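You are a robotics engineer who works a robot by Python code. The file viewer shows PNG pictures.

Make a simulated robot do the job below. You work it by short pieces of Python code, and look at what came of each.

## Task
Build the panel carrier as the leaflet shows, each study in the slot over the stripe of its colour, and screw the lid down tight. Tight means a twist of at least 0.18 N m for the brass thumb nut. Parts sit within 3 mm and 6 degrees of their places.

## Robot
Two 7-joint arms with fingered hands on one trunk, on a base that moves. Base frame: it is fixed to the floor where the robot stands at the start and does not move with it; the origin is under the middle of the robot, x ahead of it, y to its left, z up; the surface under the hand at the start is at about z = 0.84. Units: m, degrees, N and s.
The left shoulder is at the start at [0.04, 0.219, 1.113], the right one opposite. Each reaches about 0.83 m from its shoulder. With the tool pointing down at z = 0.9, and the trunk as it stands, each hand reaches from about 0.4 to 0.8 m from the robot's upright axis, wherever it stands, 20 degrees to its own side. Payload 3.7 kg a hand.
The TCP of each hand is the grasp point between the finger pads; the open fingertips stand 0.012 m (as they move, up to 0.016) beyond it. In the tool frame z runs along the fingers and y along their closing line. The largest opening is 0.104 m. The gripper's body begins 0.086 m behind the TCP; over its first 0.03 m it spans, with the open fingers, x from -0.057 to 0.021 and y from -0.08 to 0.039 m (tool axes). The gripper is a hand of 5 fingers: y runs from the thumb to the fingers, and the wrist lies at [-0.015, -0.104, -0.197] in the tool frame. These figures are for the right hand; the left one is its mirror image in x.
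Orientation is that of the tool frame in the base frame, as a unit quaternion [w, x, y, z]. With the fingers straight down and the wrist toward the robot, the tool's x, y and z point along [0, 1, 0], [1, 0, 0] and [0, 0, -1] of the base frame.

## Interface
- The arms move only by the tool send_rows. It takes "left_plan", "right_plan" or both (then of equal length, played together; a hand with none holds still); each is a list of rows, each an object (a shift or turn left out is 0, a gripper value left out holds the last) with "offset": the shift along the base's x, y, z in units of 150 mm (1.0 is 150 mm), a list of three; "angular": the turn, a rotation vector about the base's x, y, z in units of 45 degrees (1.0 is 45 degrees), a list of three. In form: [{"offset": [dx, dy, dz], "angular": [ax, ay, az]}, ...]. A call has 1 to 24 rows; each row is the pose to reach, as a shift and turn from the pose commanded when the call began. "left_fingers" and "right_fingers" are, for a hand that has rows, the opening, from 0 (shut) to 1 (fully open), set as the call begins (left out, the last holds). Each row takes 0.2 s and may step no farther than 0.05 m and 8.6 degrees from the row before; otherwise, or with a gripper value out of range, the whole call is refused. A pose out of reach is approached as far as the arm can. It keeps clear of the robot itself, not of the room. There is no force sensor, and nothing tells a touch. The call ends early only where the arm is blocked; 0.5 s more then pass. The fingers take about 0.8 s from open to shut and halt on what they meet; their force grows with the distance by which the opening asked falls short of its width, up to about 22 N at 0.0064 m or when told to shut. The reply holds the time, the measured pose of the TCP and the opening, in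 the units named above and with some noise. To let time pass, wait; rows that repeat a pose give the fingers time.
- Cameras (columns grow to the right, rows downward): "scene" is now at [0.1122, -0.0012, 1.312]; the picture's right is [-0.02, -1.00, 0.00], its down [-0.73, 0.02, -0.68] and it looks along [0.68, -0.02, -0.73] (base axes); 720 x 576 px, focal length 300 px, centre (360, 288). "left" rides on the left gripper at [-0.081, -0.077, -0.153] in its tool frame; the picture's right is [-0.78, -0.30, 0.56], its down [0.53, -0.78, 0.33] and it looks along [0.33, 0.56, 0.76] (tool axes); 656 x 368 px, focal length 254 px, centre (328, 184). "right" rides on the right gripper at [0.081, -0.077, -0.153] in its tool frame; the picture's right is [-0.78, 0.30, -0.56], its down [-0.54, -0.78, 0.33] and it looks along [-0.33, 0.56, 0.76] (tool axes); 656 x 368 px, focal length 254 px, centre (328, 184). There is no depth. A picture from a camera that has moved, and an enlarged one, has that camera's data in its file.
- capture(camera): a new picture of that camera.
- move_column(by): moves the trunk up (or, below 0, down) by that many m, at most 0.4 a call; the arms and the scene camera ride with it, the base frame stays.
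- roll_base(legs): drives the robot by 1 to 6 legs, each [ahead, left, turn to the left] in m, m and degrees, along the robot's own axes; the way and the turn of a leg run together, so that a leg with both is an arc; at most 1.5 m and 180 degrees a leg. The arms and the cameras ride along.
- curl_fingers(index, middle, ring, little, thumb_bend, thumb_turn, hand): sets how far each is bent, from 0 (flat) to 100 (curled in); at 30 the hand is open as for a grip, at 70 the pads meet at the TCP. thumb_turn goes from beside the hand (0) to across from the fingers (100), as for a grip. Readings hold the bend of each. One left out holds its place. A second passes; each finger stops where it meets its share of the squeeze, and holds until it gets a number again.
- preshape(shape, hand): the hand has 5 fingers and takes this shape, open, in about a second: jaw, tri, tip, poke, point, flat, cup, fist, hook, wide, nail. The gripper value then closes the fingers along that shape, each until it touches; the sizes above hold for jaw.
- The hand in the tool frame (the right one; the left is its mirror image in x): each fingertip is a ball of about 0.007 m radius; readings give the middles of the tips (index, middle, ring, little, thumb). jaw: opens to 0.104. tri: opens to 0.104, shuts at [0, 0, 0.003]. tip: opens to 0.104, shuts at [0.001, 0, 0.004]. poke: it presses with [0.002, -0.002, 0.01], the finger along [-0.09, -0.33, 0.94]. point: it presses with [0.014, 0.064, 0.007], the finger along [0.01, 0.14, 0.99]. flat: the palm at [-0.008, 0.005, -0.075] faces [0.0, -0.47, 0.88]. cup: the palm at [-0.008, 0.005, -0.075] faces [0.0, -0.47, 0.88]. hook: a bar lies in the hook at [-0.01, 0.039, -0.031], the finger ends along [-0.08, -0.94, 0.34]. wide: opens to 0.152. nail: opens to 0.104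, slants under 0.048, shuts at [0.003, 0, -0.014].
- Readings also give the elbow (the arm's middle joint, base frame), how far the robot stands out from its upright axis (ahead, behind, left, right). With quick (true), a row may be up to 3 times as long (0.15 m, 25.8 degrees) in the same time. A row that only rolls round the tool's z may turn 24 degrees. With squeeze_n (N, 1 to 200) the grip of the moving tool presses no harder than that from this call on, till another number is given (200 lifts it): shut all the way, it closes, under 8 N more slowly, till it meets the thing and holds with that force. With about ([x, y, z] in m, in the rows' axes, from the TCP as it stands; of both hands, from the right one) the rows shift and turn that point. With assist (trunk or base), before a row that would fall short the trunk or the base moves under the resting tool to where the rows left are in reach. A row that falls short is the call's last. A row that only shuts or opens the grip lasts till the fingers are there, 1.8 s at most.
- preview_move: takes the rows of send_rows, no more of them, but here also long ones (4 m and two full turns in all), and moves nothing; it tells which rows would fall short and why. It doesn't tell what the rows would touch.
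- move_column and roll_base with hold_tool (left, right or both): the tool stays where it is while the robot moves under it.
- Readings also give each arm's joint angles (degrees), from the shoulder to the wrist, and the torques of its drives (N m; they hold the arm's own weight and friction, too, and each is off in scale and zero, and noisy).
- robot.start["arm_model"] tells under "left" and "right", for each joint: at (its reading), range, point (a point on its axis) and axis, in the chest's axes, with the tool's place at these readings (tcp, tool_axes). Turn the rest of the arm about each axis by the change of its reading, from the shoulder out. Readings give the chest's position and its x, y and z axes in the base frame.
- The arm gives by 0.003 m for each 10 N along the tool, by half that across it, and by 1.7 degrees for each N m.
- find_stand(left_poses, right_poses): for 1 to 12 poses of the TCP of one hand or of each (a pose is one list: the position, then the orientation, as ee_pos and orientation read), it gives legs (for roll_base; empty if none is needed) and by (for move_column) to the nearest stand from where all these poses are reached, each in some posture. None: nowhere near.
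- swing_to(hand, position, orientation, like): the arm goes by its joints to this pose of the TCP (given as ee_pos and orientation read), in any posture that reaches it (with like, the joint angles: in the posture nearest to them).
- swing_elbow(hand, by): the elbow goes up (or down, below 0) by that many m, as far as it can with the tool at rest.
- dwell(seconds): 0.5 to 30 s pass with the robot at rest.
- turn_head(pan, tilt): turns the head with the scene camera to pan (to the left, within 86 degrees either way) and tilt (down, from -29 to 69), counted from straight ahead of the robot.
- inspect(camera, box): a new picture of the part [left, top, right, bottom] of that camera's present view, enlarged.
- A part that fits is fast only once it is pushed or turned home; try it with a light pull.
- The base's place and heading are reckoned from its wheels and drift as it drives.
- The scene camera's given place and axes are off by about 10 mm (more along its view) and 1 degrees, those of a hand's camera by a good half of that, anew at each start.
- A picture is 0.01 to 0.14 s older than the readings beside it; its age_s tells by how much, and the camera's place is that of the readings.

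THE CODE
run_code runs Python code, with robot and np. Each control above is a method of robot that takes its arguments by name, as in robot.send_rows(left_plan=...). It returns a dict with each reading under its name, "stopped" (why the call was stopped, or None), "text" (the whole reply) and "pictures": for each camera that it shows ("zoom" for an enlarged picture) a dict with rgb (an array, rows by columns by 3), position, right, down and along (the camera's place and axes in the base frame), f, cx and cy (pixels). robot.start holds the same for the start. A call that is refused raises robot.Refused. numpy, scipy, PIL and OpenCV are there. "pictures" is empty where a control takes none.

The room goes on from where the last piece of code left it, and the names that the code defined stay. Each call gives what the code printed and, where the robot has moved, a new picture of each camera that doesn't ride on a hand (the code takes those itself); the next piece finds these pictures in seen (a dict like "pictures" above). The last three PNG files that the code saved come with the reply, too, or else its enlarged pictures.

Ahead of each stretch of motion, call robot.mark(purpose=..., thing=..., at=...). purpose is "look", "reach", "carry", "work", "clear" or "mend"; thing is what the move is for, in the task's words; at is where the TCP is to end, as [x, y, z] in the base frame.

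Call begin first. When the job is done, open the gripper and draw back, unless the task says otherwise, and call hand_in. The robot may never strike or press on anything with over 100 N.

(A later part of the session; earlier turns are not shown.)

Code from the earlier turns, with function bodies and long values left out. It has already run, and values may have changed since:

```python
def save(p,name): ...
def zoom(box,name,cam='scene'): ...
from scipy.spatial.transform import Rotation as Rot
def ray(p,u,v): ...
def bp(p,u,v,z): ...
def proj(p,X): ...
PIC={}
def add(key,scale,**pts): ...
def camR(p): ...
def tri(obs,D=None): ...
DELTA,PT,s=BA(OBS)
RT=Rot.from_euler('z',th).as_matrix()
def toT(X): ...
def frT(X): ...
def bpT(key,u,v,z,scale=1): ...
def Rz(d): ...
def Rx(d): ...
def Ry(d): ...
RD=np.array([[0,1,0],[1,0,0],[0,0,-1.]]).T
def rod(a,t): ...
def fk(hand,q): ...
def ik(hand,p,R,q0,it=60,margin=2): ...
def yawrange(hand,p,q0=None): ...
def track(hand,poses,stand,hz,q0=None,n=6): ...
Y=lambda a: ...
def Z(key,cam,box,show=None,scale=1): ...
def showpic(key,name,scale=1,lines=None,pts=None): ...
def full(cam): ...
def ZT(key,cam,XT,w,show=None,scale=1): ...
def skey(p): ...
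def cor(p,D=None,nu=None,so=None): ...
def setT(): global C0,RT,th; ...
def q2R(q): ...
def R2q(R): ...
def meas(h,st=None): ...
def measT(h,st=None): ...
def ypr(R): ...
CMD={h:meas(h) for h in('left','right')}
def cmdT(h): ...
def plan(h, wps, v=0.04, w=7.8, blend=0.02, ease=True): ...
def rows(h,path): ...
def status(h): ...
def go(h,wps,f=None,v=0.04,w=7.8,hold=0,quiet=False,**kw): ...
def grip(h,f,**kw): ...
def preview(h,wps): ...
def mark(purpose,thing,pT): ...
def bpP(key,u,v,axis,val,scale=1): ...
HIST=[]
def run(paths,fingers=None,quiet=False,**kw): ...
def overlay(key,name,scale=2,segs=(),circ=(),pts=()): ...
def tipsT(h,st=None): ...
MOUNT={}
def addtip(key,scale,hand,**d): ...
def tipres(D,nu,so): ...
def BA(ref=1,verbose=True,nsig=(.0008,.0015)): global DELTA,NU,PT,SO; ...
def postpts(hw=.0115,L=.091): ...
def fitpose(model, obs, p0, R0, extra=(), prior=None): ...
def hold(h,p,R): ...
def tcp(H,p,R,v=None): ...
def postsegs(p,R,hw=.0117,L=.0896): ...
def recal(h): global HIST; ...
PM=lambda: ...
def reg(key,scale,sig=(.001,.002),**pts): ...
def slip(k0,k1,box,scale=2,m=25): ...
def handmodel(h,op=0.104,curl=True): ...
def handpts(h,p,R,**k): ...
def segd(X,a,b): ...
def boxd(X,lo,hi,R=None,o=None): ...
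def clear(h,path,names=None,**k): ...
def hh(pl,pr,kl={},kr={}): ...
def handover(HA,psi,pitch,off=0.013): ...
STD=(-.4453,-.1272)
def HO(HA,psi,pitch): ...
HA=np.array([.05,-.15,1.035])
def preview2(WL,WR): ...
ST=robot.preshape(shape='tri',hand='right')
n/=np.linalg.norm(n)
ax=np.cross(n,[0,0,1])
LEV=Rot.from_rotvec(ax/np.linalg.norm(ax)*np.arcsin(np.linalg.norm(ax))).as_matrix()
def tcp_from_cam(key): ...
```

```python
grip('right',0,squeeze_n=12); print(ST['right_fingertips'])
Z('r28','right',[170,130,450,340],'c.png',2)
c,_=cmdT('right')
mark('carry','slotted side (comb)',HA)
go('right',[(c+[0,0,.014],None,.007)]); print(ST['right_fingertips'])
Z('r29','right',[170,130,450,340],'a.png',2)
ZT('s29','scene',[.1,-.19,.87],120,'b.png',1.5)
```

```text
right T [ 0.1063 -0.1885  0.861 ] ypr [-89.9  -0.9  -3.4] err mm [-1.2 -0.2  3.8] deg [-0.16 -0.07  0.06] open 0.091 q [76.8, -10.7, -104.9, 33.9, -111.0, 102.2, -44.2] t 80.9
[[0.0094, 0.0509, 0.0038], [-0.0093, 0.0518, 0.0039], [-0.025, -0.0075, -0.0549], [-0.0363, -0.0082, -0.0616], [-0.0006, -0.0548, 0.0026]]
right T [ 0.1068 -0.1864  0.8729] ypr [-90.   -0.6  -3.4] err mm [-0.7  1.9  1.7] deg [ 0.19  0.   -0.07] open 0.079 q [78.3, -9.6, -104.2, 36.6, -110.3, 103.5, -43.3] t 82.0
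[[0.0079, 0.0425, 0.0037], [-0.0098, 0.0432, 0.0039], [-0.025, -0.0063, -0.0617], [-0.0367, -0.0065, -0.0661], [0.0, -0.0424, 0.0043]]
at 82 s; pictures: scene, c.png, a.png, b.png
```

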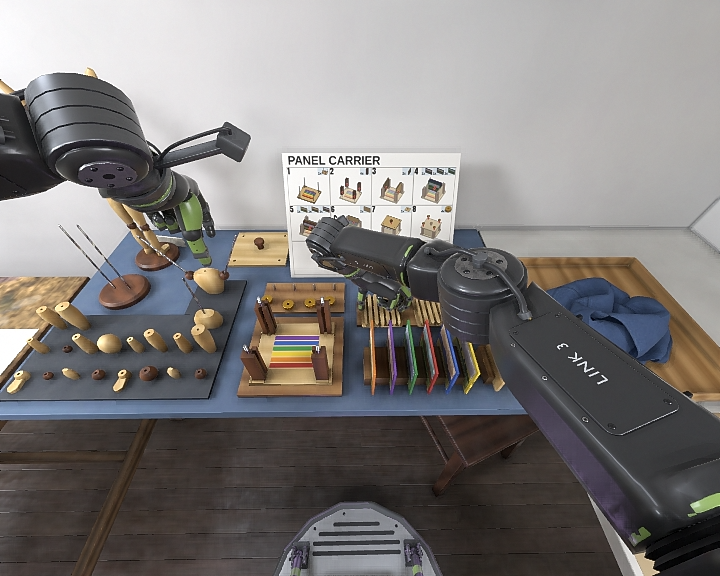

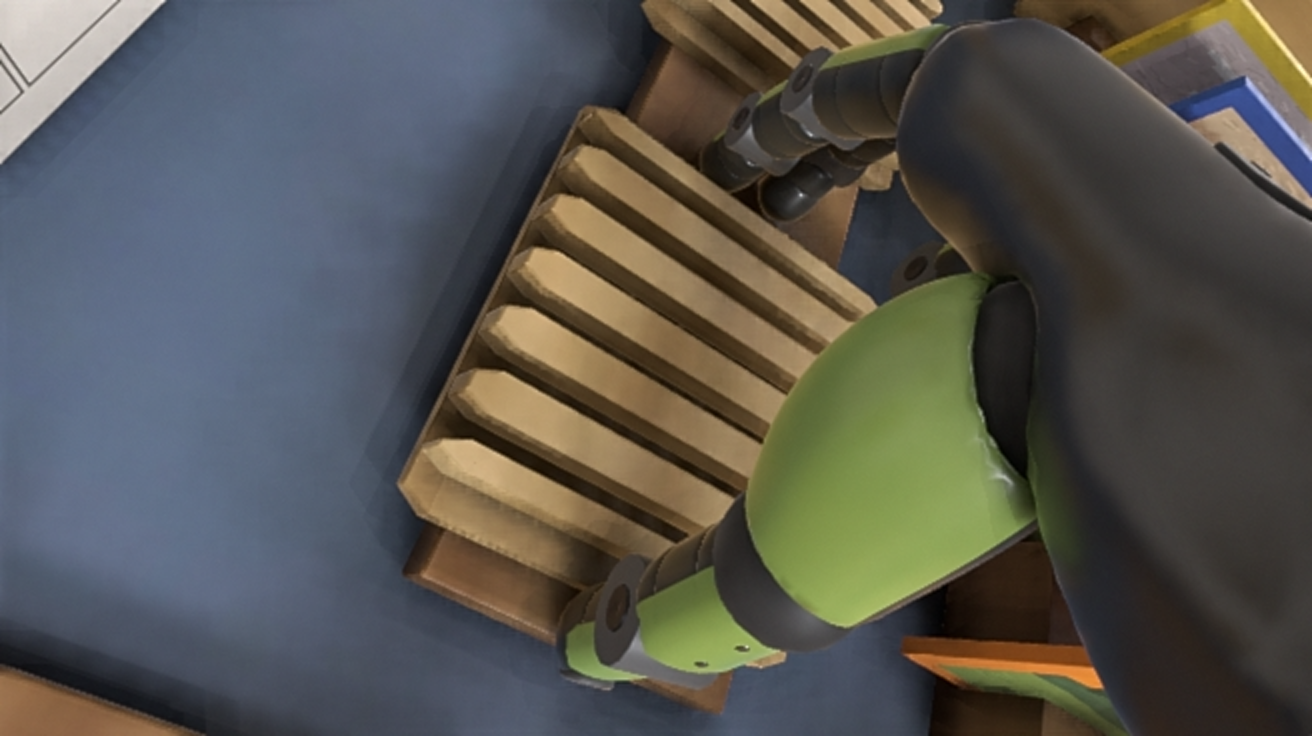

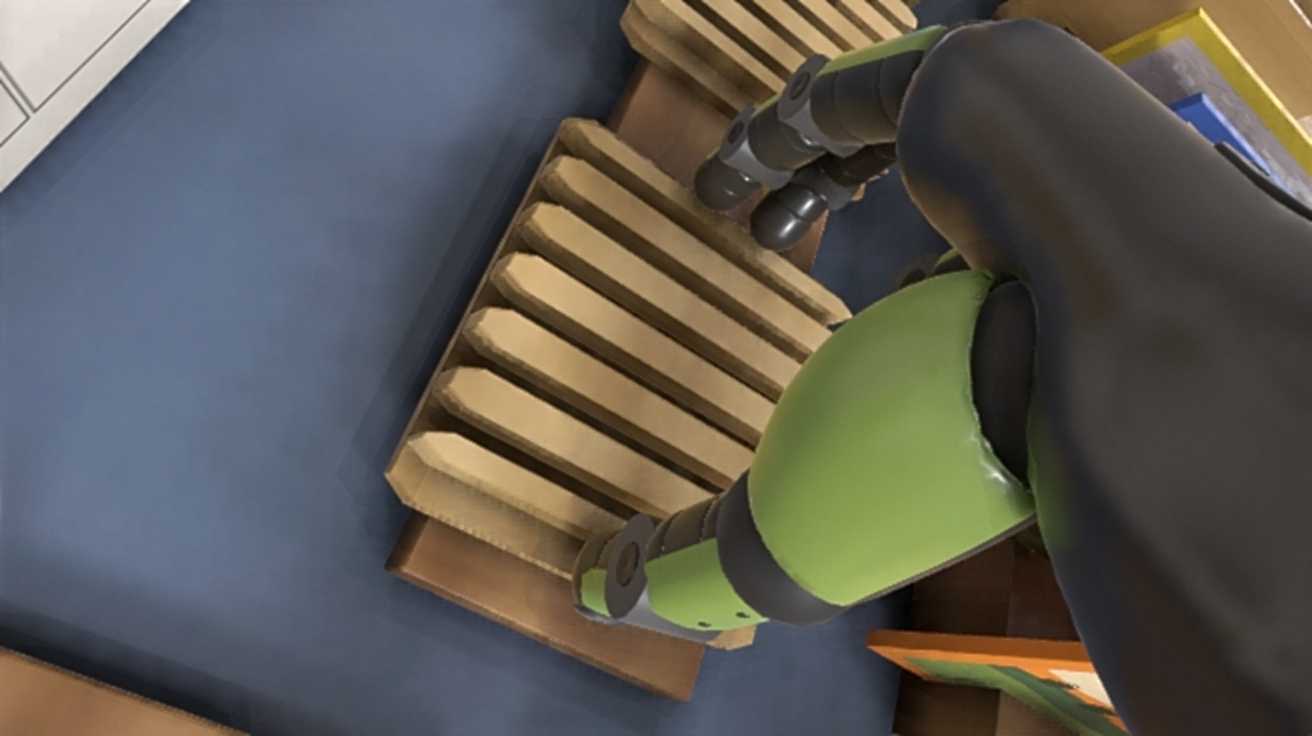

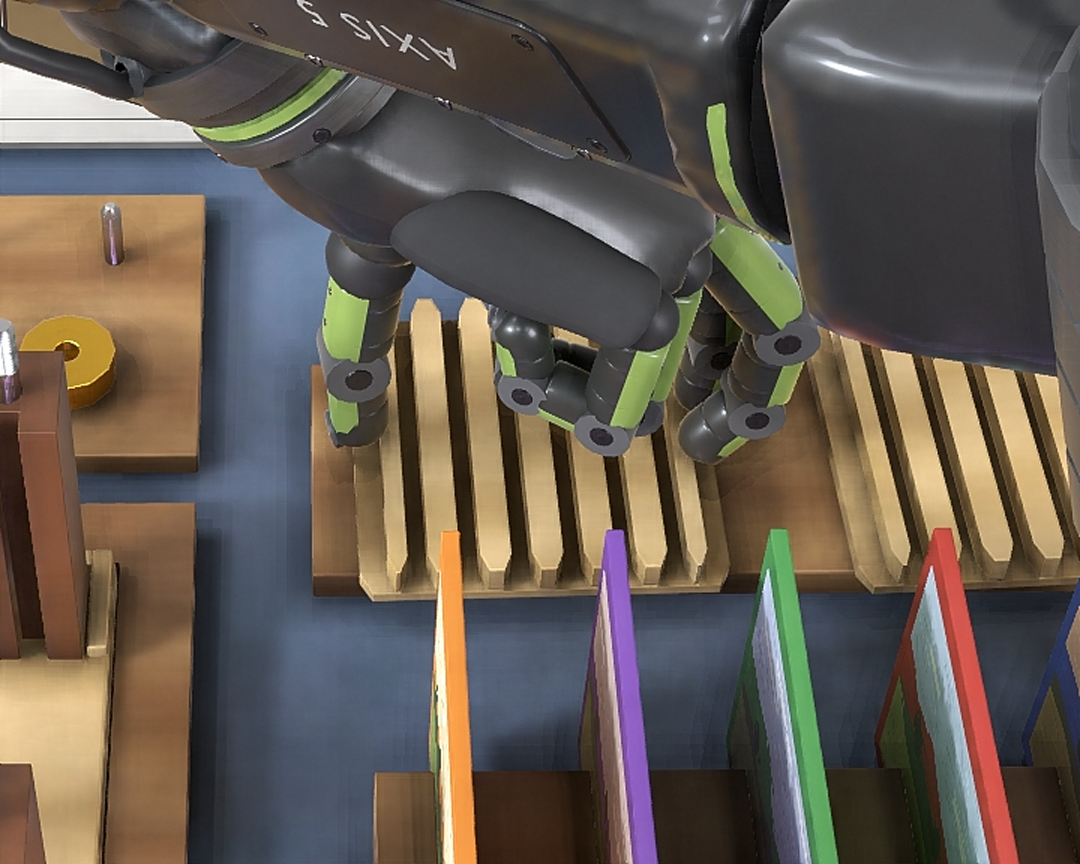

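```python
def pair(RAm,HA,end,vA,vB,depth=.013,thumb_rib=True):
    # A holds across the length; comb centre plane ~ z_tool=+0.006 (plate)
    xA,yA,zA=RAm.T
    ctr=HA-xA*vA+zA*.003
    u=yA*end
    zB=-u; yB=zA if thumb_rib else -zA; xB=np.cross(yB,zB)
    RB=np.array([xB,yB,zB]).T
    return ctr+u*(.045-depth)+xA*vB,RB,u
for end,vA,vB in((1,-.026,.013),(1,-.0195,.013),(1,-.026,0),(1,-.026,.026),(-1,.026,-.013),(-1,-.026,.013),(-1,.026,0),(-1,-.026,0),(-1,-.013,.026)):
    HB,RB,u=pair(RD,np.array([0,0,1.]),end,vA,vB)
    print(end,vA,vB,'B offset toward its little finger',np.round(RB[:,0]@RD[:,0]*vB,3),end=' ')
    hh([(HB+u*d,RB) for d in(.06,.03,.015,0)],[(np.array([0,0,1.]),RD)],dict(op=.036),dict(op=.088))
```

```text
1 -0.026 0.013 B offset toward its little finger 0.013 hand-hand mm [29, 12, 12, 9]
1 -0.0195 0.013 B offset toward its little finger 0.013 hand-hand mm [25, 6, 5, 4]
1 -0.026 0 B offset toward its little finger 0.0 hand-hand mm [22, 0, 0, -1]
1 -0.026 0.026 B offset toward its little finger 0.026 hand-hand mm [38, 25, 24, 21]
-1 0.026 -0.013 B offset toward its little finger 0.013 hand-hand mm [30, 17, 15, 11]
-1 -0.026 0.013 B offset toward its little finger -0.013 hand-hand mm [30, 17, 15, 3]
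-1 0.026 0 B offset toward its little finger -0.0 hand-hand mm [21, 6, 3, 0]
-1 -0.026 0 B offset toward its little finger -0.0 hand-hand mm [21, 6, 3, 0]
-1 -0.013 0.026 B offset toward its little finger -0.026 hand-hand mm [30, 17, 15, 3]
at 82 s; pictures: none, as the robot has not moved
```

```python
q0=np.array(ST['right_joint angles'])
qpick=track('right',[((.1075,-.2,.95),Y(-60)),((.1075,-.214,.93),Y(0)),((.1075,-.214,.857),Y(0)),((.1075,-.214,.98),Y(0))],STD,1.222,q0=q0)
for o in qpick: print(o)
qpick=qpick[-1][3]
for HA in([.07,-.17,1.04],):
  for psi in(-20,0,20,40):
    for pitch in(50,60,70,80):
        M=Rz(psi)@Ry(-pitch); RA=M@Y(0); HB,RB,up=pair(RA,np.array(HA),1,-.026,.013)
        o=track('right',[(HA,RA)],STD,1.222,q0=qpick,n=5)[0]
        ol=track('left',[(HB+up*.06,RB)],STD,1.222,q0=np.array([110,15,-100,100,80,-85,80.]),n=3)[0]
        print(HA,psi,pitch,o[:4],'| L',ol[:4])
```

```text
(0, 20, 6, array([  94.,    6., -112.,   74., -109.,   94.,  -50.]), array([ 0.36, -0.23,  0.02]))
(0, 34, 3, array([  93.,   27., -112.,   96., -129.,   60.,  -94.]), array([ 0.33, -0.35,  0.01]))
(0, 25, 5, array([  82.,   26., -111.,   90., -139.,   58.,  -92.]), array([ 0.33, -0.34, -0.05]))
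(0, 38, 5, array([  94.,   30., -104.,   98., -125.,   67., -100.]), array([ 0.32, -0.36,  0.02]))
[0.07, -0.17, 1.04] -20 50 (0, 5, 6, array([ 109.,   -7., -136.,  110., -142.,  109.,  -32.])) | L (37, 8, 2, array([101., -14., -92.,  17.,  98., -98.,  12.]))
[0.07, -0.17, 1.04] -20 60 (2, 2, 3, array([ 110.,  -17., -145.,  107., -139.,  113.,  -23.])) | L (0, 11, 2, array([102., -12., -91.,  22.,  97., -93.,  14.]))
[0.07, -0.17, 1.04] -20 70 (45, 2, 3, array([ 110.,  -17., -145.,  103., -141.,  113.,  -27.])) | L (0, 27, 2, array([105.,   5., -92.,  57.,  93., -83.,  32.]))
[0.07, -0.17, 1.04] -20 80 (87, 2, 3, array([ 104.,  -14., -145.,   96., -154.,  113.,  -35.])) | L (0, 37, 2, array([106.,  14., -92.,  77.,  86., -76.,  45.]))
[0.07, -0.17, 1.04] 0 50 (5, 2, 3, array([ 115.,   -2., -145.,  121., -162.,   98.,  -29.])) | L (16, 2, 4, array([ 100.,  -17.,  -94.,    5.,   99., -101.,   22.]))
[0.07, -0.17, 1.04] 0 60 (25, 2, 3, array([ 111.,   -7., -145.,  118., -162.,  110.,  -28.])) | L (0, 22, 2, array([104.,  -1., -93.,  41.,  97., -93.,  42.]))
[0.07, -0.17, 1.04] 0 70 (53, 2, 3, array([ 109.,   -9., -145.,  114., -162.,  113.,  -28.])) | L (0, 28, 6, array([107.,   8., -94.,  64.,  92., -86.,  56.]))
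[0.07, -0.17, 1.04] 0 80 (90, 2, 3, array([ 109.,  -11., -145.,  109., -162.,  113.,  -29.])) | L (0, 33, 6, array([109.,  13., -95.,  81.,  84., -82.,  68.]))
[0.07, -0.17, 1.04] 20 50 (79, 2, 3, array([ 125.,   -4., -145.,  125., -162.,   85.,  -28.])) | L (0, 15, 6, array([102.,  -1., -94.,  33., 102., -99.,  55.]))
[0.07, -0.17, 1.04] 20 60 (97, 2, 3, array([ 121.,   -9., -145.,  125., -162.,   99.,  -24.])) | L (0, 21, 6, array([105.,   6., -95.,  55.,  98., -93.,  68.]))
[0.07, -0.17, 1.04] 20 70 (116, 2, 3, array([ 117.,  -13., -145.,  123., -162.,  111.,  -21.])) | L (0, 24, 6, array([109.,  10., -96.,  70.,  92., -90.,  79.]))
[0.07, -0.17, 1.04] 20 80 (138, 2, 3, array([ 117.,  -15., -145.,  119., -162.,  113.,  -20.])) | L (0, 25, 6, array([112.,  11., -98.,  82.,  85., -89.,  90.]))
[0.07, -0.17, 1.04] 40 50 (0, 3, 5, array([  29.,   39.,  -42.,  118., -160.,   25., -151.])) | L (0, 18, 6, array([103.,  11., -94.,  57., 105., -96.,  86.]))
[0.07, -0.17, 1.04] 40 60 (4, 5, 5, array([  19.,   33.,  -34.,  115., -158.,   12., -162.])) | L (0, 20, 6, array([107.,  11., -96.,  66.,  99., -95.,  94.]))
[0.07, -0.17, 1.04] 40 70 (15, 5, 7, array([  15.,   30.,  -33.,  110., -159.,   -3., -167.])) | L (0, 19, 6, array([110.,  10., -98.,  74.,  94., -95., 102.]))
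[0.07, -0.17, 1.04] 40 80 (31, 2, 7, array([  13.,   28.,  -34.,  103., -159.,  -19., -169.])) | L (0, 17, 6, array([ 114.,    7., -100.,   81.,   89.,  -97.,  110.]))
at 82 s; pictures: none, as the robot has not moved
```

```python
def pv(WL,WR):
    a={}
    for h,wps in(('left',WL),('right',WR)):
        if wps is None: continue
        R=CMD[h][1];path=[]
        for wp in wps:
            R=R if wp[1] is None else RT@wp[1]; path.append((frT(wp[0]),R))
        a[h+'_plan']=rows(h,path)
    t=robot.preview_move(**a)['text']; return ' | '.join(l[:170] for l in t.split('\n') if 'fingertips at' not in l)
PRE=[((.1075,-.2,.91),Y(-70)),((.1075,-.214,.91),Y(0)),((.1075,-.214,.857),Y(0)),((.1075,-.214,.98),Y(0))]
cl=cmdT('left')
def test(HA,RA,end,vA,vB):
    HB,RB,up=pair(RA,np.array(HA),end,vA,vB)
    return pv([cl]*5+[(HB+up*.06,RB),(HB,RB)],PRE+[(HA,RA)]*3)
for psi,pitch in((-20,50),(0,50),(0,60),(20,60),(40,60),(40,70),(60,70)):
    print(psi,pitch,test([.07,-.17,1.04],Rz(psi)@Ry(-pitch)@Y(0),1,-.026,.013))
for pitch in(0,30,50):
  for psi in (0,20):
    print('thumb end',psi,pitch,test([.07,-.15,1.04],Rz(psi)@Ry(-pitch)@Rx(45)@Y(-90),-1,.026,-.013))
```

```text
-20 50 left hand would fall short: row 6, 7 (row 6: the arm is stretched; short by 0.037 m and 7.0 degrees; no clear posture reaches the last pose from here; it does with the ba
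0 50 left hand would fall short: row 6 (row 6: the arm is stretched; short by 0.016 m and 3.0 degrees; the last pose is in reach with the trunk moved by -0.1 m; with assist th
0 60 right hand would fall short: row 5, 6, 7 (row 5: joint 3, 5 at its end (1 is at the shoulder); short by 0.009 m and 8.0 degrees; another posture of the arm reaches the la
20 60 right hand would fall short: row 5, 6, 7 (row 5: joint 5 at its end (1 is at the shoulder); short by 0.046 m and 38.0 degrees; another posture of the arm reaches the last
40 60 right hand would fall short: row 5, 6, 7 (row 5: joint 5 at its end (1 is at the shoulder); short by 0.049 m and 46.0 degrees; another posture of the arm reaches the last
40 70 right hand would fall short: row 5, 6, 7 (row 5: joint 5 at its end (1 is at the shoulder); short by 0.054 m and 57.0 degrees; another posture of the arm reaches the last
60 70 every row is in reach
thumb end 0 0 every row is in reach
thumb end 20 0 every row is in reach
thumb end 0 30 every row is in reach
thumb end 20 30 left hand would fall short: row 6, 7 (row 6: joint 6, 7 at its end (1 is at the shoulder); short by 0.044 m and 19.0 degrees; the last pose is in reach with the trunk mov
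thumb end 0 50 every row is in reach
thumb end 20 50 left hand would fall short: row 6, 7 (row 6: joint 6, 7 at its end (1 is at the shoulder); short by 0.052 m and 20.0 degrees; another posture of the arm reaches the last
at 82 s; pictures: scene
```

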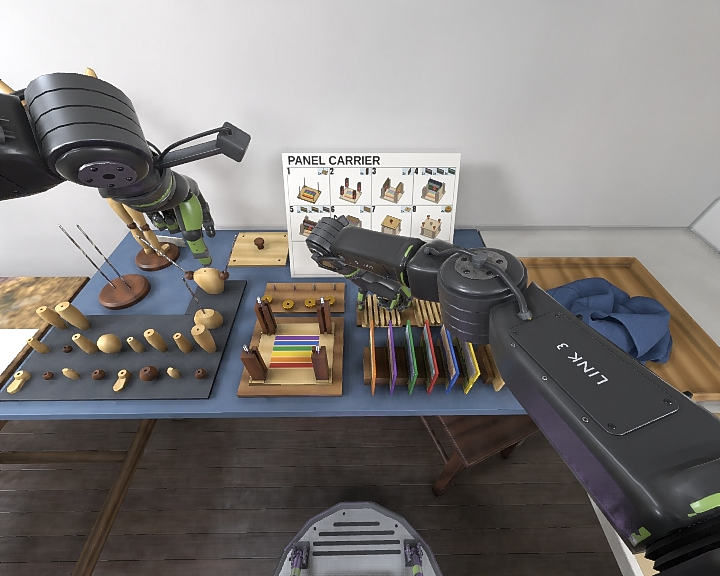

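```python
for HA in([.03,-.12,1.04],[.06,-.09,1.05],[.03,-.12,1.09]):
  for psi in(-20,-10,0):
    for pitch in(40,48):
        RA=Rz(psi)@Ry(-pitch)@Y(0); HB,RB,up=pair(RA,np.array(HA),1,-.026,.013)
        o=track('right',[(HA,RA)],STD,1.222,q0=qpick,n=4)[0]
        ol=track('left',[(HB+up*.045,RB)],STD,1.222,q0=np.array([110,15,-100,100,80,-85,80.]),n=3)[0]
        print(HA,psi,pitch,o[:4],'| L',ol[:4])
```

```text
[0.03, -0.12, 1.04] -20 40 (0, 8, 6, array([ 112.,  -11., -126.,  110., -131.,  107.,  -35.])) | L (18, 2, 4, array([  98.,  -17.,  -97.,    4.,  100., -108.,    2.]))
[0.03, -0.12, 1.04] -20 48 (0, 4, 6, array([ 112.,  -17., -132.,  109., -132.,  111.,  -30.])) | L (0, 14, 6, array([ 100.,   -4.,  -95.,   32.,  102., -101.,   16.]))
[0.03, -0.12, 1.04] -10 40 (0, 10, 6, array([ 110.,   -5., -127.,  117., -143.,  104.,  -39.])) | L (9, 2, 4, array([  97.,  -15.,  -95.,    4.,  100., -109.,   10.]))
[0.03, -0.12, 1.04] -10 48 (0, 5, 6, array([ 111.,  -11., -133.,  116., -144.,  109.,  -32.])) | L (0, 15, 6, array([ 101.,    1.,  -95.,   40.,  103., -100.,   29.]))
[0.03, -0.12, 1.04] 0 40 (0, 7, 5, array([ 109.,    3., -127.,  123., -156.,   99.,  -45.])) | L (0, 8, 6, array([  98.,   -5.,  -96.,   21.,  105., -107.,   27.]))
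[0.03, -0.12, 1.04] 0 48 (0, 7, 5, array([ 112.,   -6., -136.,  122., -156.,  104.,  -33.])) | L (0, 16, 6, array([101.,   7., -95.,  48., 104., -99.,  41.]))
[0.06, -0.09, 1.05] -20 40 (0, 10, 2, array([ 110.,  -13., -124.,  100., -133.,  104.,  -43.])) | L (36, 2, 4, array([  98.,  -14.,  -97.,    4.,   99., -108.,   -2.]))
[0.06, -0.09, 1.05] -20 48 (0, 6, 2, array([ 109.,  -17., -129.,   99., -136.,  109.,  -39.])) | L (7, 12, 4, array([ 100.,   -9.,  -94.,   14.,   98., -103.,    3.]))
[0.06, -0.09, 1.05] -10 40 (0, 15, 6, array([ 110.,   -6., -124.,  108., -143.,  100.,  -45.])) | L (28, 2, 4, array([  98.,  -12.,  -97.,    4.,  101., -108.,    6.]))
[0.06, -0.09, 1.05] -10 48 (0, 10, 6, array([ 109.,  -11., -130.,  107., -146.,  105.,  -40.])) | L (0, 11, 6, array([ 100.,   -6.,  -94.,   17.,   98., -103.,   13.]))
[0.06, -0.09, 1.05] 0 40 (0, 8, 5, array([ 108.,    1., -124.,  114., -155.,   95.,  -51.])) | L (16, 3, 4, array([  98.,   -9.,  -96.,    6.,  102., -109.,   16.]))
[0.06, -0.09, 1.05] 0 48 (0, 6, 5, array([ 110.,   -6., -132.,  114., -157.,   99.,  -40.])) | L (0, 13, 6, array([ 101.,    3.,  -95.,   32.,  102., -101.,   30.]))
[0.03, -0.12, 1.09] -20 40 (0, 10, 6, array([ 120.,   -9., -122.,  112., -126.,  105.,  -39.])) | L (25, 2, 4, array([ 102.,  -17.,  -96.,    4.,  102., -112.,    2.]))
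[0.03, -0.12, 1.09] -20 48 (0, 6, 6, array([ 120.,  -15., -128.,  112., -127.,  108.,  -33.])) | L (0, 8, 6, array([ 105.,   -9.,  -94.,   21.,  102., -106.,   11.]))
[0.03, -0.12, 1.09] -10 40 (0, 12, 6, array([ 118.,   -2., -122.,  120., -138.,  102.,  -43.])) | L (15, 2, 6, array([ 102.,  -15.,  -96.,    5.,  103., -113.,   11.]))
[0.03, -0.12, 1.09] -10 48 (0, 7, 6, array([ 118.,   -8., -127.,  119., -141.,  107.,  -36.])) | L (0, 10, 6, array([ 105.,   -2.,  -94.,   32.,  104., -105.,   25.]))
[0.03, -0.12, 1.09] 0 40 (0, 12, 5, array([ 114.,    7., -121.,  125., -152.,   98.,  -51.])) | L (3, 2, 6, array([ 102.,  -10.,  -93.,   11.,  102., -113.,   22.]))
[0.03, -0.12, 1.09] 0 48 (0, 8, 5, array([ 116.,   -0., -128.,  125., -155.,  103.,  -41.])) | L (0, 11, 6, array([ 106.,    4.,  -94.,   42.,  106., -104.,   39.]))
at 82 s; pictures: none, as the robot has not moved
```

```python
HA=np.array([.03,-.12,1.04]); RA=Rz(-5)@Ry(-48)@Y(0)
print(test(HA,RA,1,-.026,.013))
mark('mend','slotted side (comb)',(.1075,-.215,.857))
c,_=cmdT('right')
W=[(c+[.003,-.003,.025],Y(-85),.02),((.112,-.21,.905),Y(-20)),((.1085,-.215,.88),Y(0)@LEV,.02)]
clear('right',plan('right',W))
go('right',W,f=1.0); print(ST['right_fingertips'])
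Z('r30','right',[130,100,480,340],'a.png',2)
overlay('r30','a.png',2,circ=[(t,.007) for t in tipsT('right')],pts=[toT(PT[n]) for n in PT if n[:2] in('c1','cb','k1','c2')])
ZT('s30','scene',[.08,-.19,.88],120,'b.png',1.5)
```

```text
every row is in reach
{'mrod': (169, 0), 'leaf': (72, 13), 'rods': (53, 0), 'posts': (55, 2), 'studies': (12, 13), 'walls': (146, 13), 'mann': (239, 0), 'table': (26, 13)} of 14
right T [ 0.1044 -0.2159  0.8807] ypr [ 0.2 -0.5 -3.3] err mm [-4.1 -0.9  0.7] deg [0.09 0.25 0.18] open 0.0992 q [87.6, 24.6, -114.2, 93.5, -136.5, 61.2, -91.1] t 85.3
[[0.0089, 0.059, 0.0025], [-0.0094, 0.0594, 0.0039], [-0.0247, -0.0066, -0.0545], [-0.0362, -0.009, -0.0616], [0.0003, -0.0582, 0.002]]
at 85 s; pictures: scene, a.png, b.png
```

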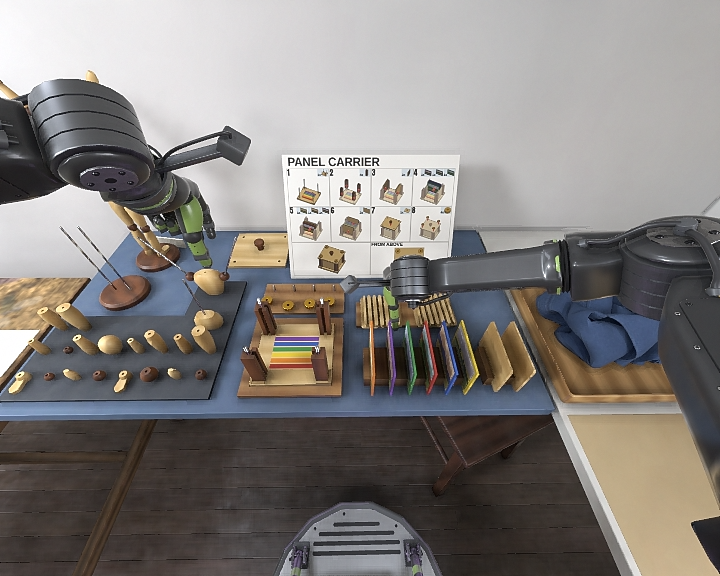

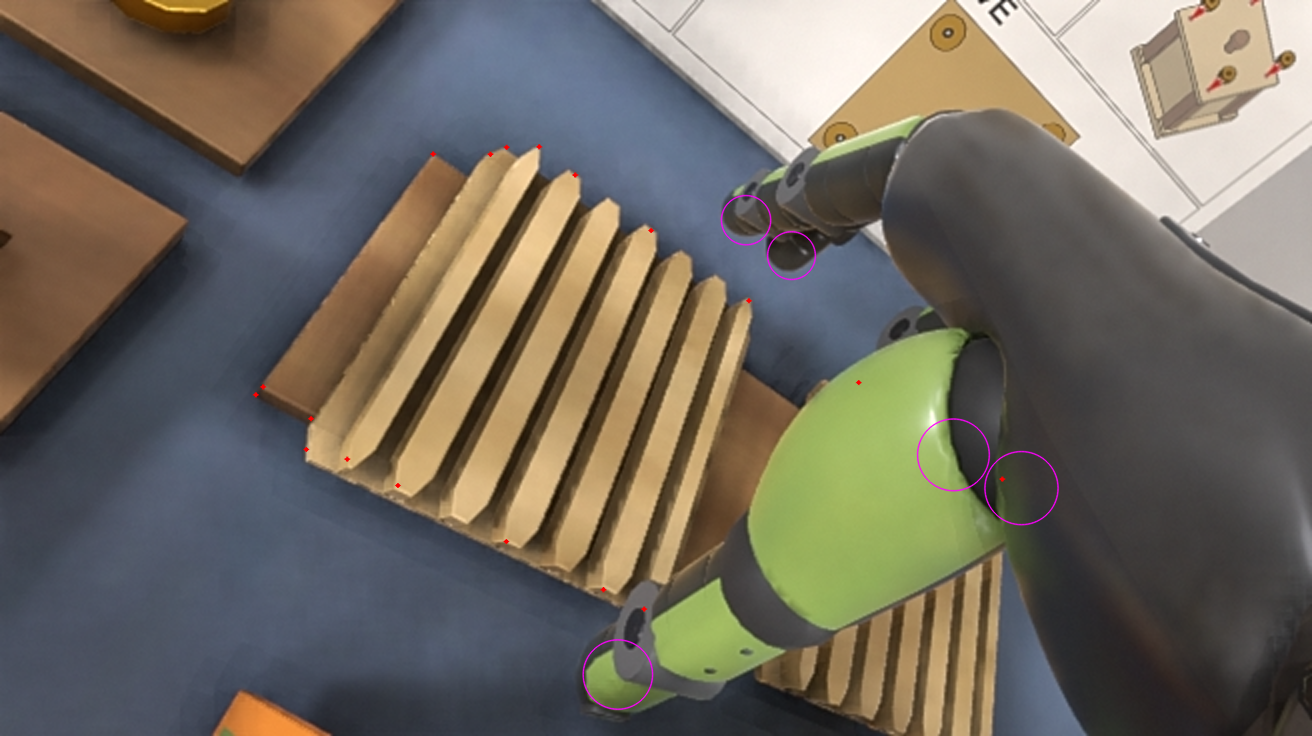

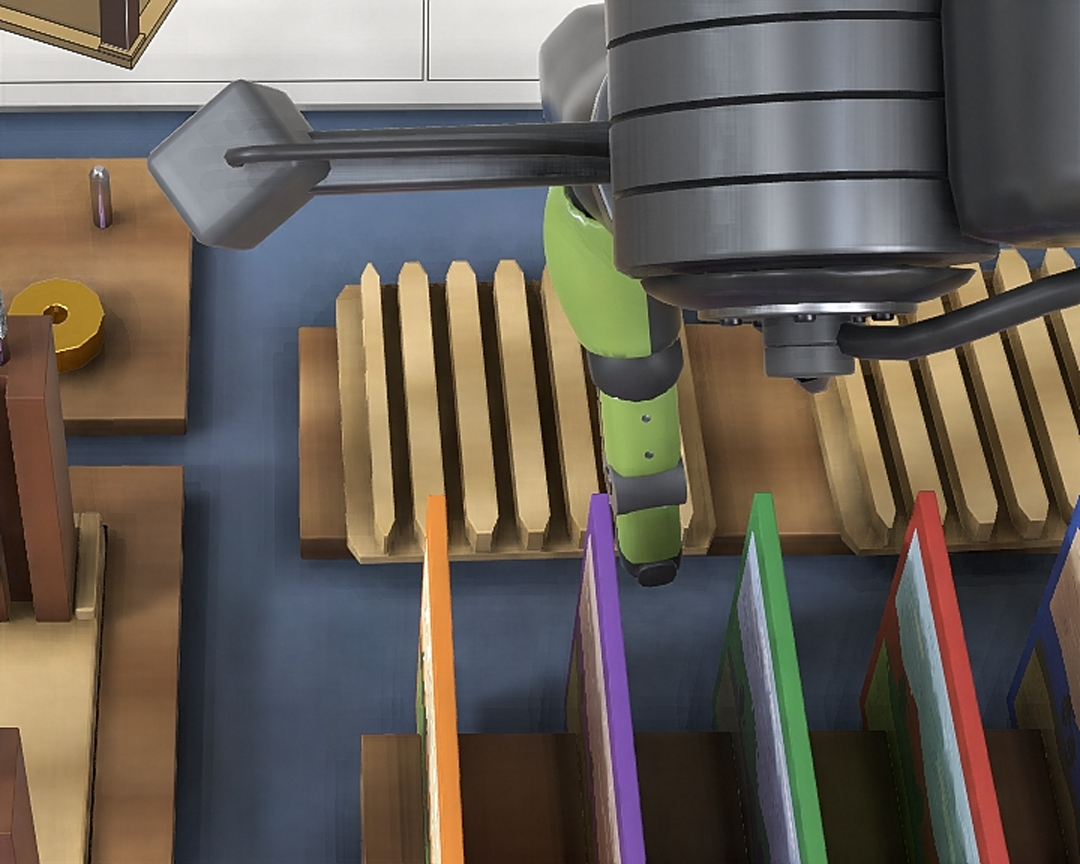

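```python
reg('r30',2,sig=(.002,.002),cbBL=(434,155),cbFL=(260,390),fBR=(187,221),pbFR=(241,165))
pc,Rc_=tcp_from_cam('r30'); print('tcp',pc,'cmd',cmdT('right')[0])
for n,uv in dict(r1f=(538,148),r7f=(750,300),r1n=(350,461),r2n=(404,492),r4n=(510,544),r6n=(609,590),r6f=(716,277),r4f=(646,227)).items(): print(n,bpT('r30',*uv,.8628,2))
print(tipsT('right'))
```

```text
reg r30 [-0.4 -0.4  1.4  0.3 -0.1 -0.5] res [-0.5 -0.1  0.6 -0.1 -0.7 -0.1  0.5  0.3]
tcp [ 0.1077 -0.2143  0.8795] cmd [ 0.1085 -0.215   0.88  ]
r1f [ 0.1518 -0.1497  0.8628]
r7f [ 0.1532 -0.225   0.8628]
r1n [ 0.0634 -0.1511  0.8628]
r2n [ 0.0628 -0.1633  0.8628]
r4n [ 0.063  -0.1885  0.8628]
r6n [ 0.0638 -0.2147  0.8628]
r6f [ 0.1526 -0.2116  0.8628]
r4f [ 0.152  -0.1857  0.8628]
[array([ 0.1634, -0.207 ,  0.8782]), array([ 0.1639, -0.2253,  0.8779]), array([ 0.0974, -0.2374,  0.9365]), array([ 0.095 , -0.2485,  0.9442]), array([ 0.0462, -0.2159,  0.8782])]
at 85 s; pictures: none, as the robot has not moved
```

```python
RP=Y(1.6)@LEV
go('right',[((.1088,-.2139,.872),RP,.01),((.1088,-.2139,.856),RP,.008)])
grip('right',0,squeeze_n=16); print(ST['right_fingertips'])
Z('r31','right',[170,130,450,340],'c.png',2)
c,_=cmdT('right')
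mark('carry','slotted side (comb)',HA)
go('right',[(c+[0,0,.02],None,.008)]); print(ST['right_fingertips'])
Z('r32','right',[170,130,450,340],'a.png',2)
ZT('s32','scene',[.1,-.19,.87],120,'b.png',1.5)
```

```text
right T [ 0.1063 -0.2127  0.857 ] ypr [ 1.8 -0.9 -3.6] err mm [-2.5  1.2  1. ] deg [-0.15 -0.17  0.15] open 0.0992 q [84.8, 23.7, -115.2, 90.9, -139.6, 58.4, -91.0] t 86.6
right T [ 0.106  -0.2126  0.8568] ypr [ 1.8 -0.9 -3.6] err mm [-2.8  1.3  0.8] deg [-0.15 -0.17  0.15] open 0.0852 q [84.7, 23.7, -115.2, 90.9, -139.6, 58.4, -91.0] t 87.5
[[0.0091, 0.0518, 0.0043], [-0.0091, 0.051, 0.0043], [-0.0253, -0.0071, -0.0567], [-0.0362, -0.009, -0.0616], [-0.0004, -0.0492, 0.0029]]
right T [ 0.1066 -0.2126  0.8768] ypr [ 1.8 -0.9 -3.6] err mm [-2.2  1.3  0.8] deg [-0.15 -0.17  0.15] open 0.0835 q [87.1, 24.5, -114.3, 93.1, -137.4, 59.9, -92.1] t 88.8
[[0.0091, 0.0518, 0.0043], [-0.0091, 0.051, 0.0043], [-0.0247, -0.0065, -0.0633], [-0.0357, -0.0061, -0.0701], [-0.0007, -0.048, 0.0026]]
at 89 s; pictures: scene, c.png, a.png, b.png
```

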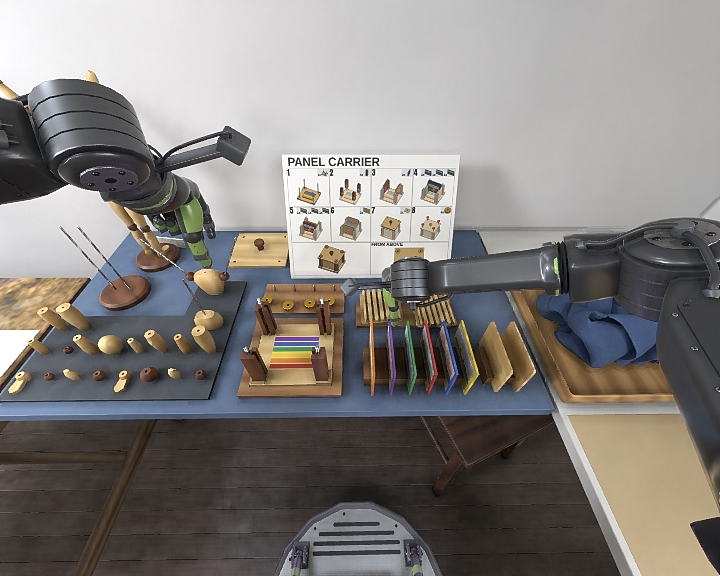

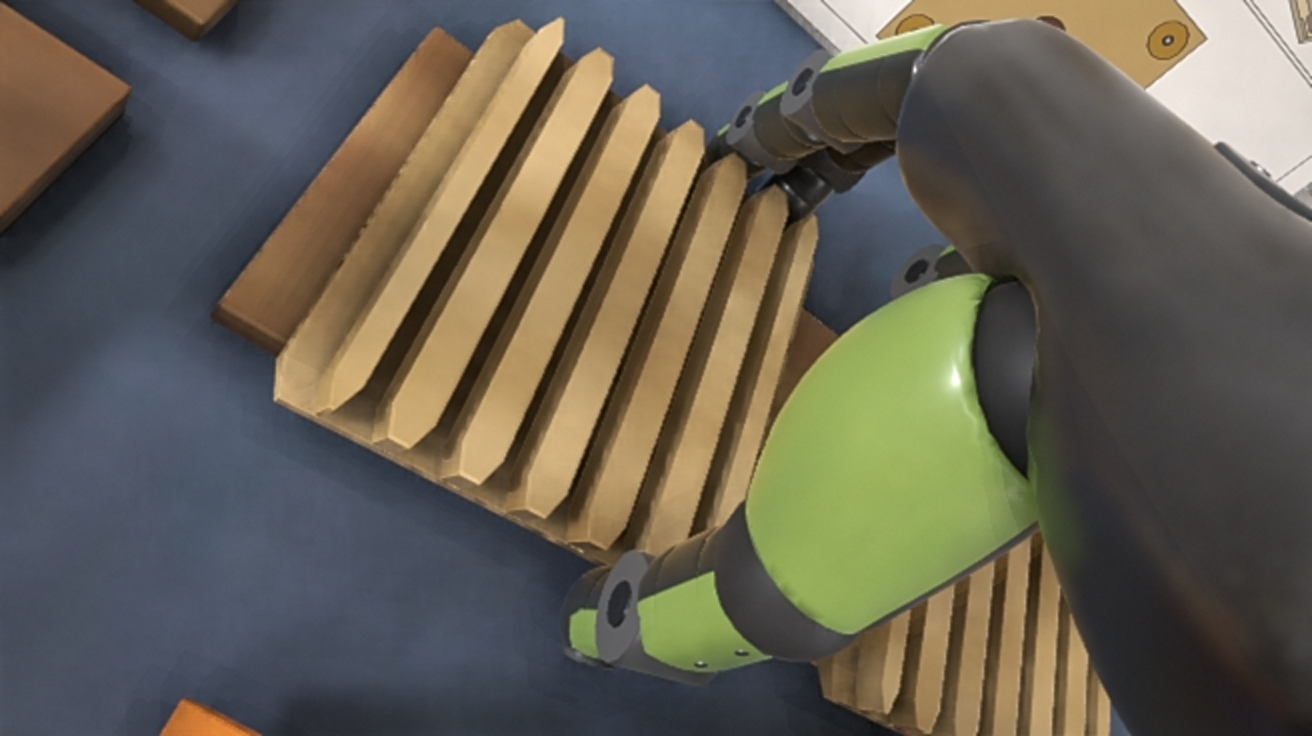

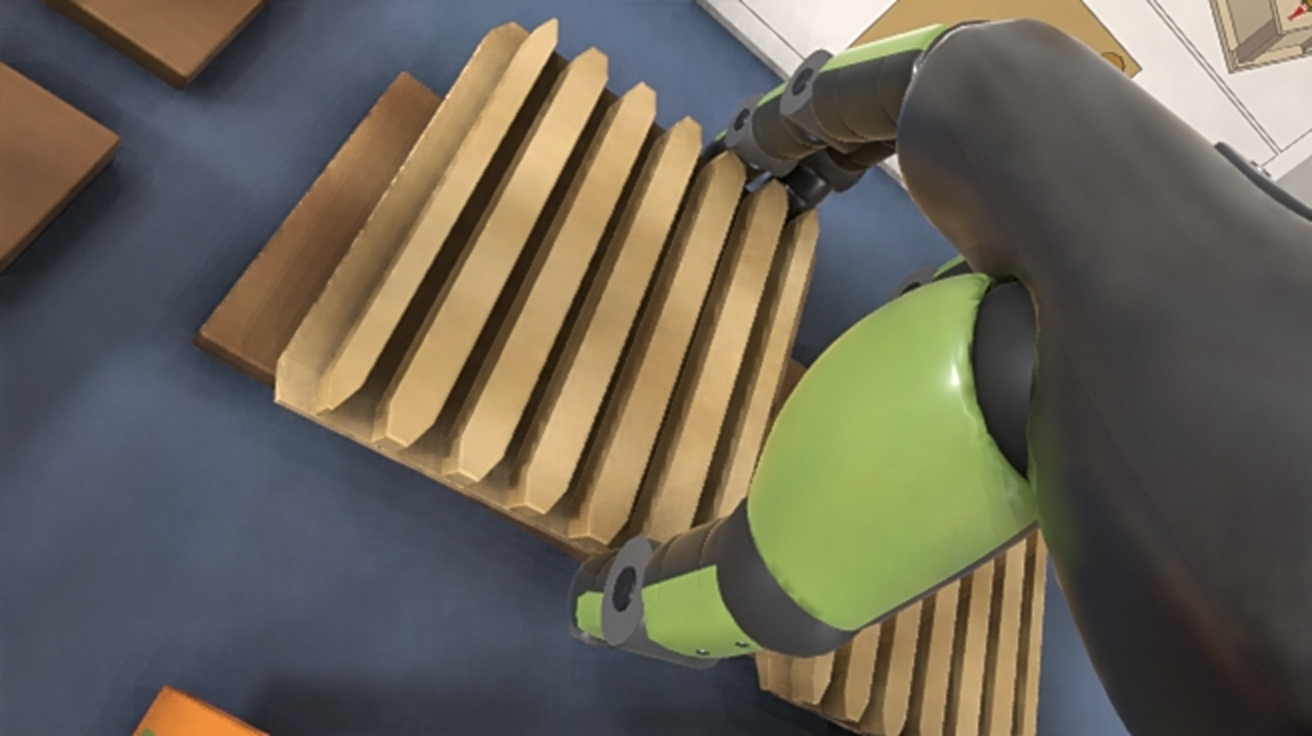

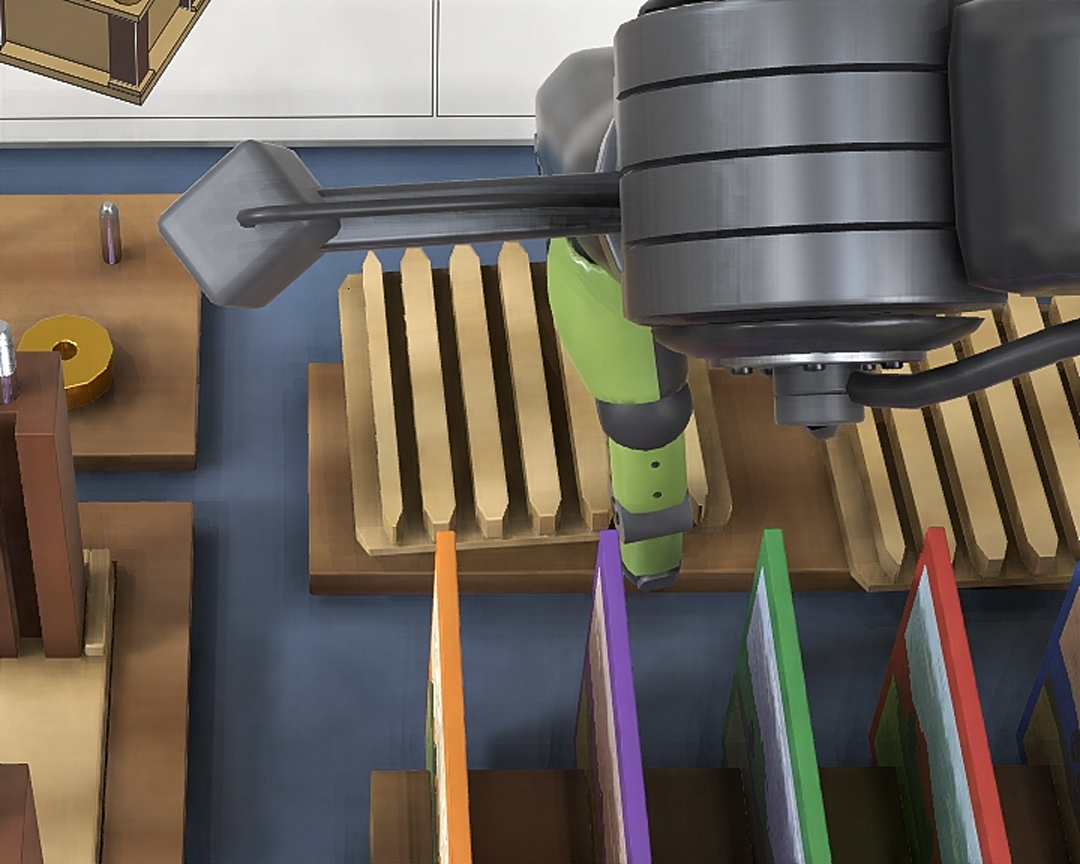

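```python
def CM():
    d={}
    for i,y in enumerate((.0378,.026,.013,0,-.013,-.026,-.0378)):
        d['r%df'%(i+1)]=np.array([.0447,y,.0133]); d['r%dn'%(i+1)]=np.array([-.0447,y,.0133])
    for n,(x,y) in dict(NL=(-1,1),NR=(-1,-1),FL=(1,1),FR=(1,-1)).items():
        d['k'+n]=np.array([x*.0447,y*.0437,.0025]); d['k'+n+'s']=np.array([x*.0388,y*.0468,.005]); d['k'+n+'b']=np.array([x*.0388,y*.0468,0])
    return d
def combsegs(p,R):
    M=CM(); X=lambda n:np.array(p)+R@M[n]
    S=[(X('r%df'%i),X('r%dn'%i)) for i in range(1,8)]
    for e in'sb':
        S+=[(X('kNL'+e),X('kFL'+e)),(X('kNR'+e),X('kFR'+e))]+[(X('k'+n),X('k'+n+e)) for n in('NL','NR','FL','FR')]
    return S+[(X('kNL'),X('kNR')),(X('kFL'),X('kFR'))]
reg('r32',2,sig=(.002,.002),cbBL=(403,72),cbFL=(197,335),fBR=(120,139),pbFR=(183,78))
reg('s32',1.5,cbBL=(309,364),cbFL=(309,574),fBR=(193,502),n4=(66,349),oF=(446,532),gF=(772,529))
p,R=fitpose(CM,{'r32':(2,dict(r1f=(554,19),r2f=(598,49),r3f=(646,85),r4f=(691,118),r5f=(735,153),r6f=(778,181),r7f=(815,210),r1n=(332,409),r2n=(398,441),r3n=(468,478),r4n=(537,510),r5n=(599,541))),'s32':(1.5,dict(r1f=(372,250),r2f=(416,247),r3f=(464,244),r4f=(512,241),r3n=(494,517),r4n=(547,514)))},np.array([.108,-.187,.87]),np.eye(3))
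HAh=hold('right',p,R); print(HAh)
# left grip in comb frame: thumb on rib at y=+0.013, 12 mm below the far end
RBc=np.array([[0,1,0],[0,0,-1],[-1,0,0]]).T
def leftgrip(p,R,back=0,y=.013,depth=.0095): return np.array(p)+R@np.array([.045-depth+back,y,.0062]),R@RBc
print(np.linalg.det(RBc))
Rk=Rz(-5)@Ry(-48); wA=tcp(HAh,(0,0,0),Rk); pk=HA-wA[0]; wA=tcp(HAh,pk,Rk); print(pk,ypr(wA[1]))
c,_=cmdT('right')
WR=[(c+[0,0,.07],None,.025),(c+[-.015,.015,.135],Rz(-2)@Ry(-12)@Y(0)),wA]
WL=[leftgrip(pk,Rk,.045)]
pr=plan('right',WR,v=.03,w=6); pl=plan('left',WL,v=.025,w=5); pl=[CMD['left']]*max(0,len(pr)-len(pl)+1)+pl
hh(pl,pr,dict(op=.04),dict(op=.088)); clear('right',pr,op=.088); clear('left',pl,op=.04)
print(pv([cmdT('left')]*2+[cmdT('left'),WL[0],leftgrip(pk,Rk)],WR+[wA]*2))
hh([(frT(leftgrip(pk,Rk,b)[0]),RT@leftgrip(pk,Rk)[1]) for b in(.045,.03,.015,0)],[(frT(wA[0]),RT@wA[1])],dict(op=.036),dict(op=.088))
```

```text
reg r32 [ 0.9 -0.8  0.3  0.5 -0.1 -0.5] res [-0.7 -0.1  0.9  0.2 -0.8 -0.1  0.6 -0. ]
reg s32 [-0.1  0.1 -0.3 -0.3 -0.   0.1] res [ 0.  -0.1  1.6 -0.2 -0.1 -0.1 -0.4  0.5 -0.4 -0.6  0.2  0.9]
fit p [ 0.1089 -0.1871  0.8706] rot xyz deg vs nominal [-1.81 -0.33  2.63] extra [] sd mm [0.21 0.15 0.3 ] deg [0.35 0.21 0.11]
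 res [-0.1 -0.4  0.7  1.3  0.7  0.9  1.   1.2  0.8 -0.3  0.1  1.  -0.3 -0.2 -1.5 -0.4  0.   0.4  0.6 -0.6 -0.5 -0.3 -0.1 -0.4 -1.3 -0.  -1.2  0.2 -0.8
  0.2 -0.4  0.2  1.  -0.   0.9 -0.3]
('right', array([0.0271, 0.0008, 0.0038]), array([[ 0.0182,  0.9994, -0.0283],
       [ 0.9998, -0.018 ,  0.0077],
       [ 0.0072, -0.0284, -0.9996]]))
1.0
[ 0.0366 -0.0935  1.0379] [ -6.5538 -48.4332  -0.4645]
hand-hand mm [184, 175, 157, 133, 107, 88, 96, 87, 86, 94, 68, 42, 26, 22]
{'mrod': (259, 12), 'leaf': (83, 0), 'rods': (63, 12), 'posts': (70, 12), 'studies': (16, 0), 'walls': (149, 0), 'mann': (211, 12), 'table': (34, 0)} of 13
{'mrod': (141, 5), 'leaf': (203, 13), 'rods': (115, 12), 'posts': (132, 13), 'studies': (167, 13), 'walls': (333, 13), 'mann': (182, 0), 'table': (232, 13)} of 14
every row is in reach
hand-hand mm [22, 15, 13, 12]
at 89 s; pictures: scene
```

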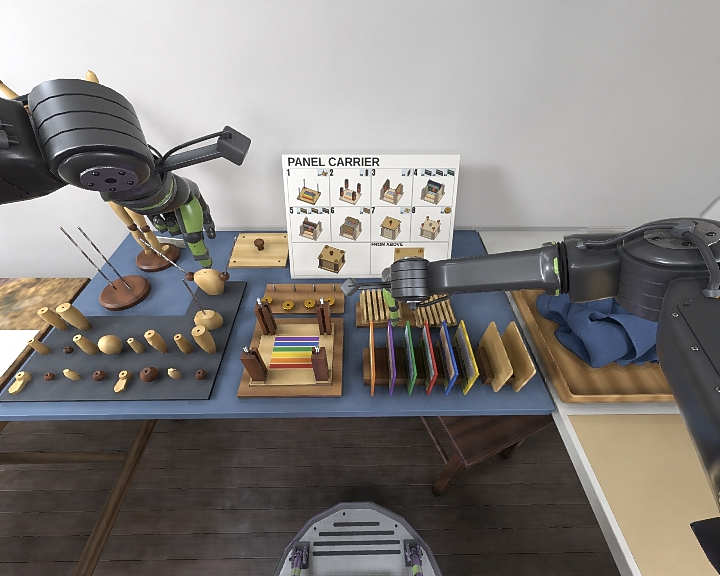

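```python
mark('carry','slotted side (comb)',HA)
run({'left':pl,'right':pr},{'left':.35})
print(ST['right_fingertips'],toT(ST['right_elbow']))
Z('r33','right',[150,100,450,330],'a.png',2)
ZT('l33','left',pk+Rk@[.02,0,0],300,'b.png',2)
overlay('r33','a.png',2,segs=combsegs(pk,Rk),circ=[(t,.007) for t in tipsT('left')]);overlay('l33','b.png',2,segs=combsegs(pk,Rk))
```

```text
left T [ 0.0887 -0.085   1.1027] ypr [-5.1 42.2 -0. ] err mm [ 1.9 -0.1  0.8] deg [-0.    0.23 -0.05] open 0.037 q [102.6, 4.0, -96.4, 43.5, 105.6, -99.4, 34.9] t 92.2
right T [ 0.0271 -0.1195  1.0409] ypr [ -6.4 -48.2  -0.6] err mm [-2.9  0.5  0.9] deg [-0.05  0.25  0.11] open 0.0838 q [100.6, -1.1, -125.2, 119.0, -161.1, 115.6, -46.6] t 92.2
[[0.0091, 0.0518, 0.0043], [-0.0091, 0.051, 0.0043], [-0.0252, -0.0043, -0.0662], [-0.0368, -0.0048, -0.0708], [-0.0007, -0.048, 0.0026]] [-0.0982 -0.3211  1.269 ]
at 92 s; pictures: scene, a.png, b.png
```

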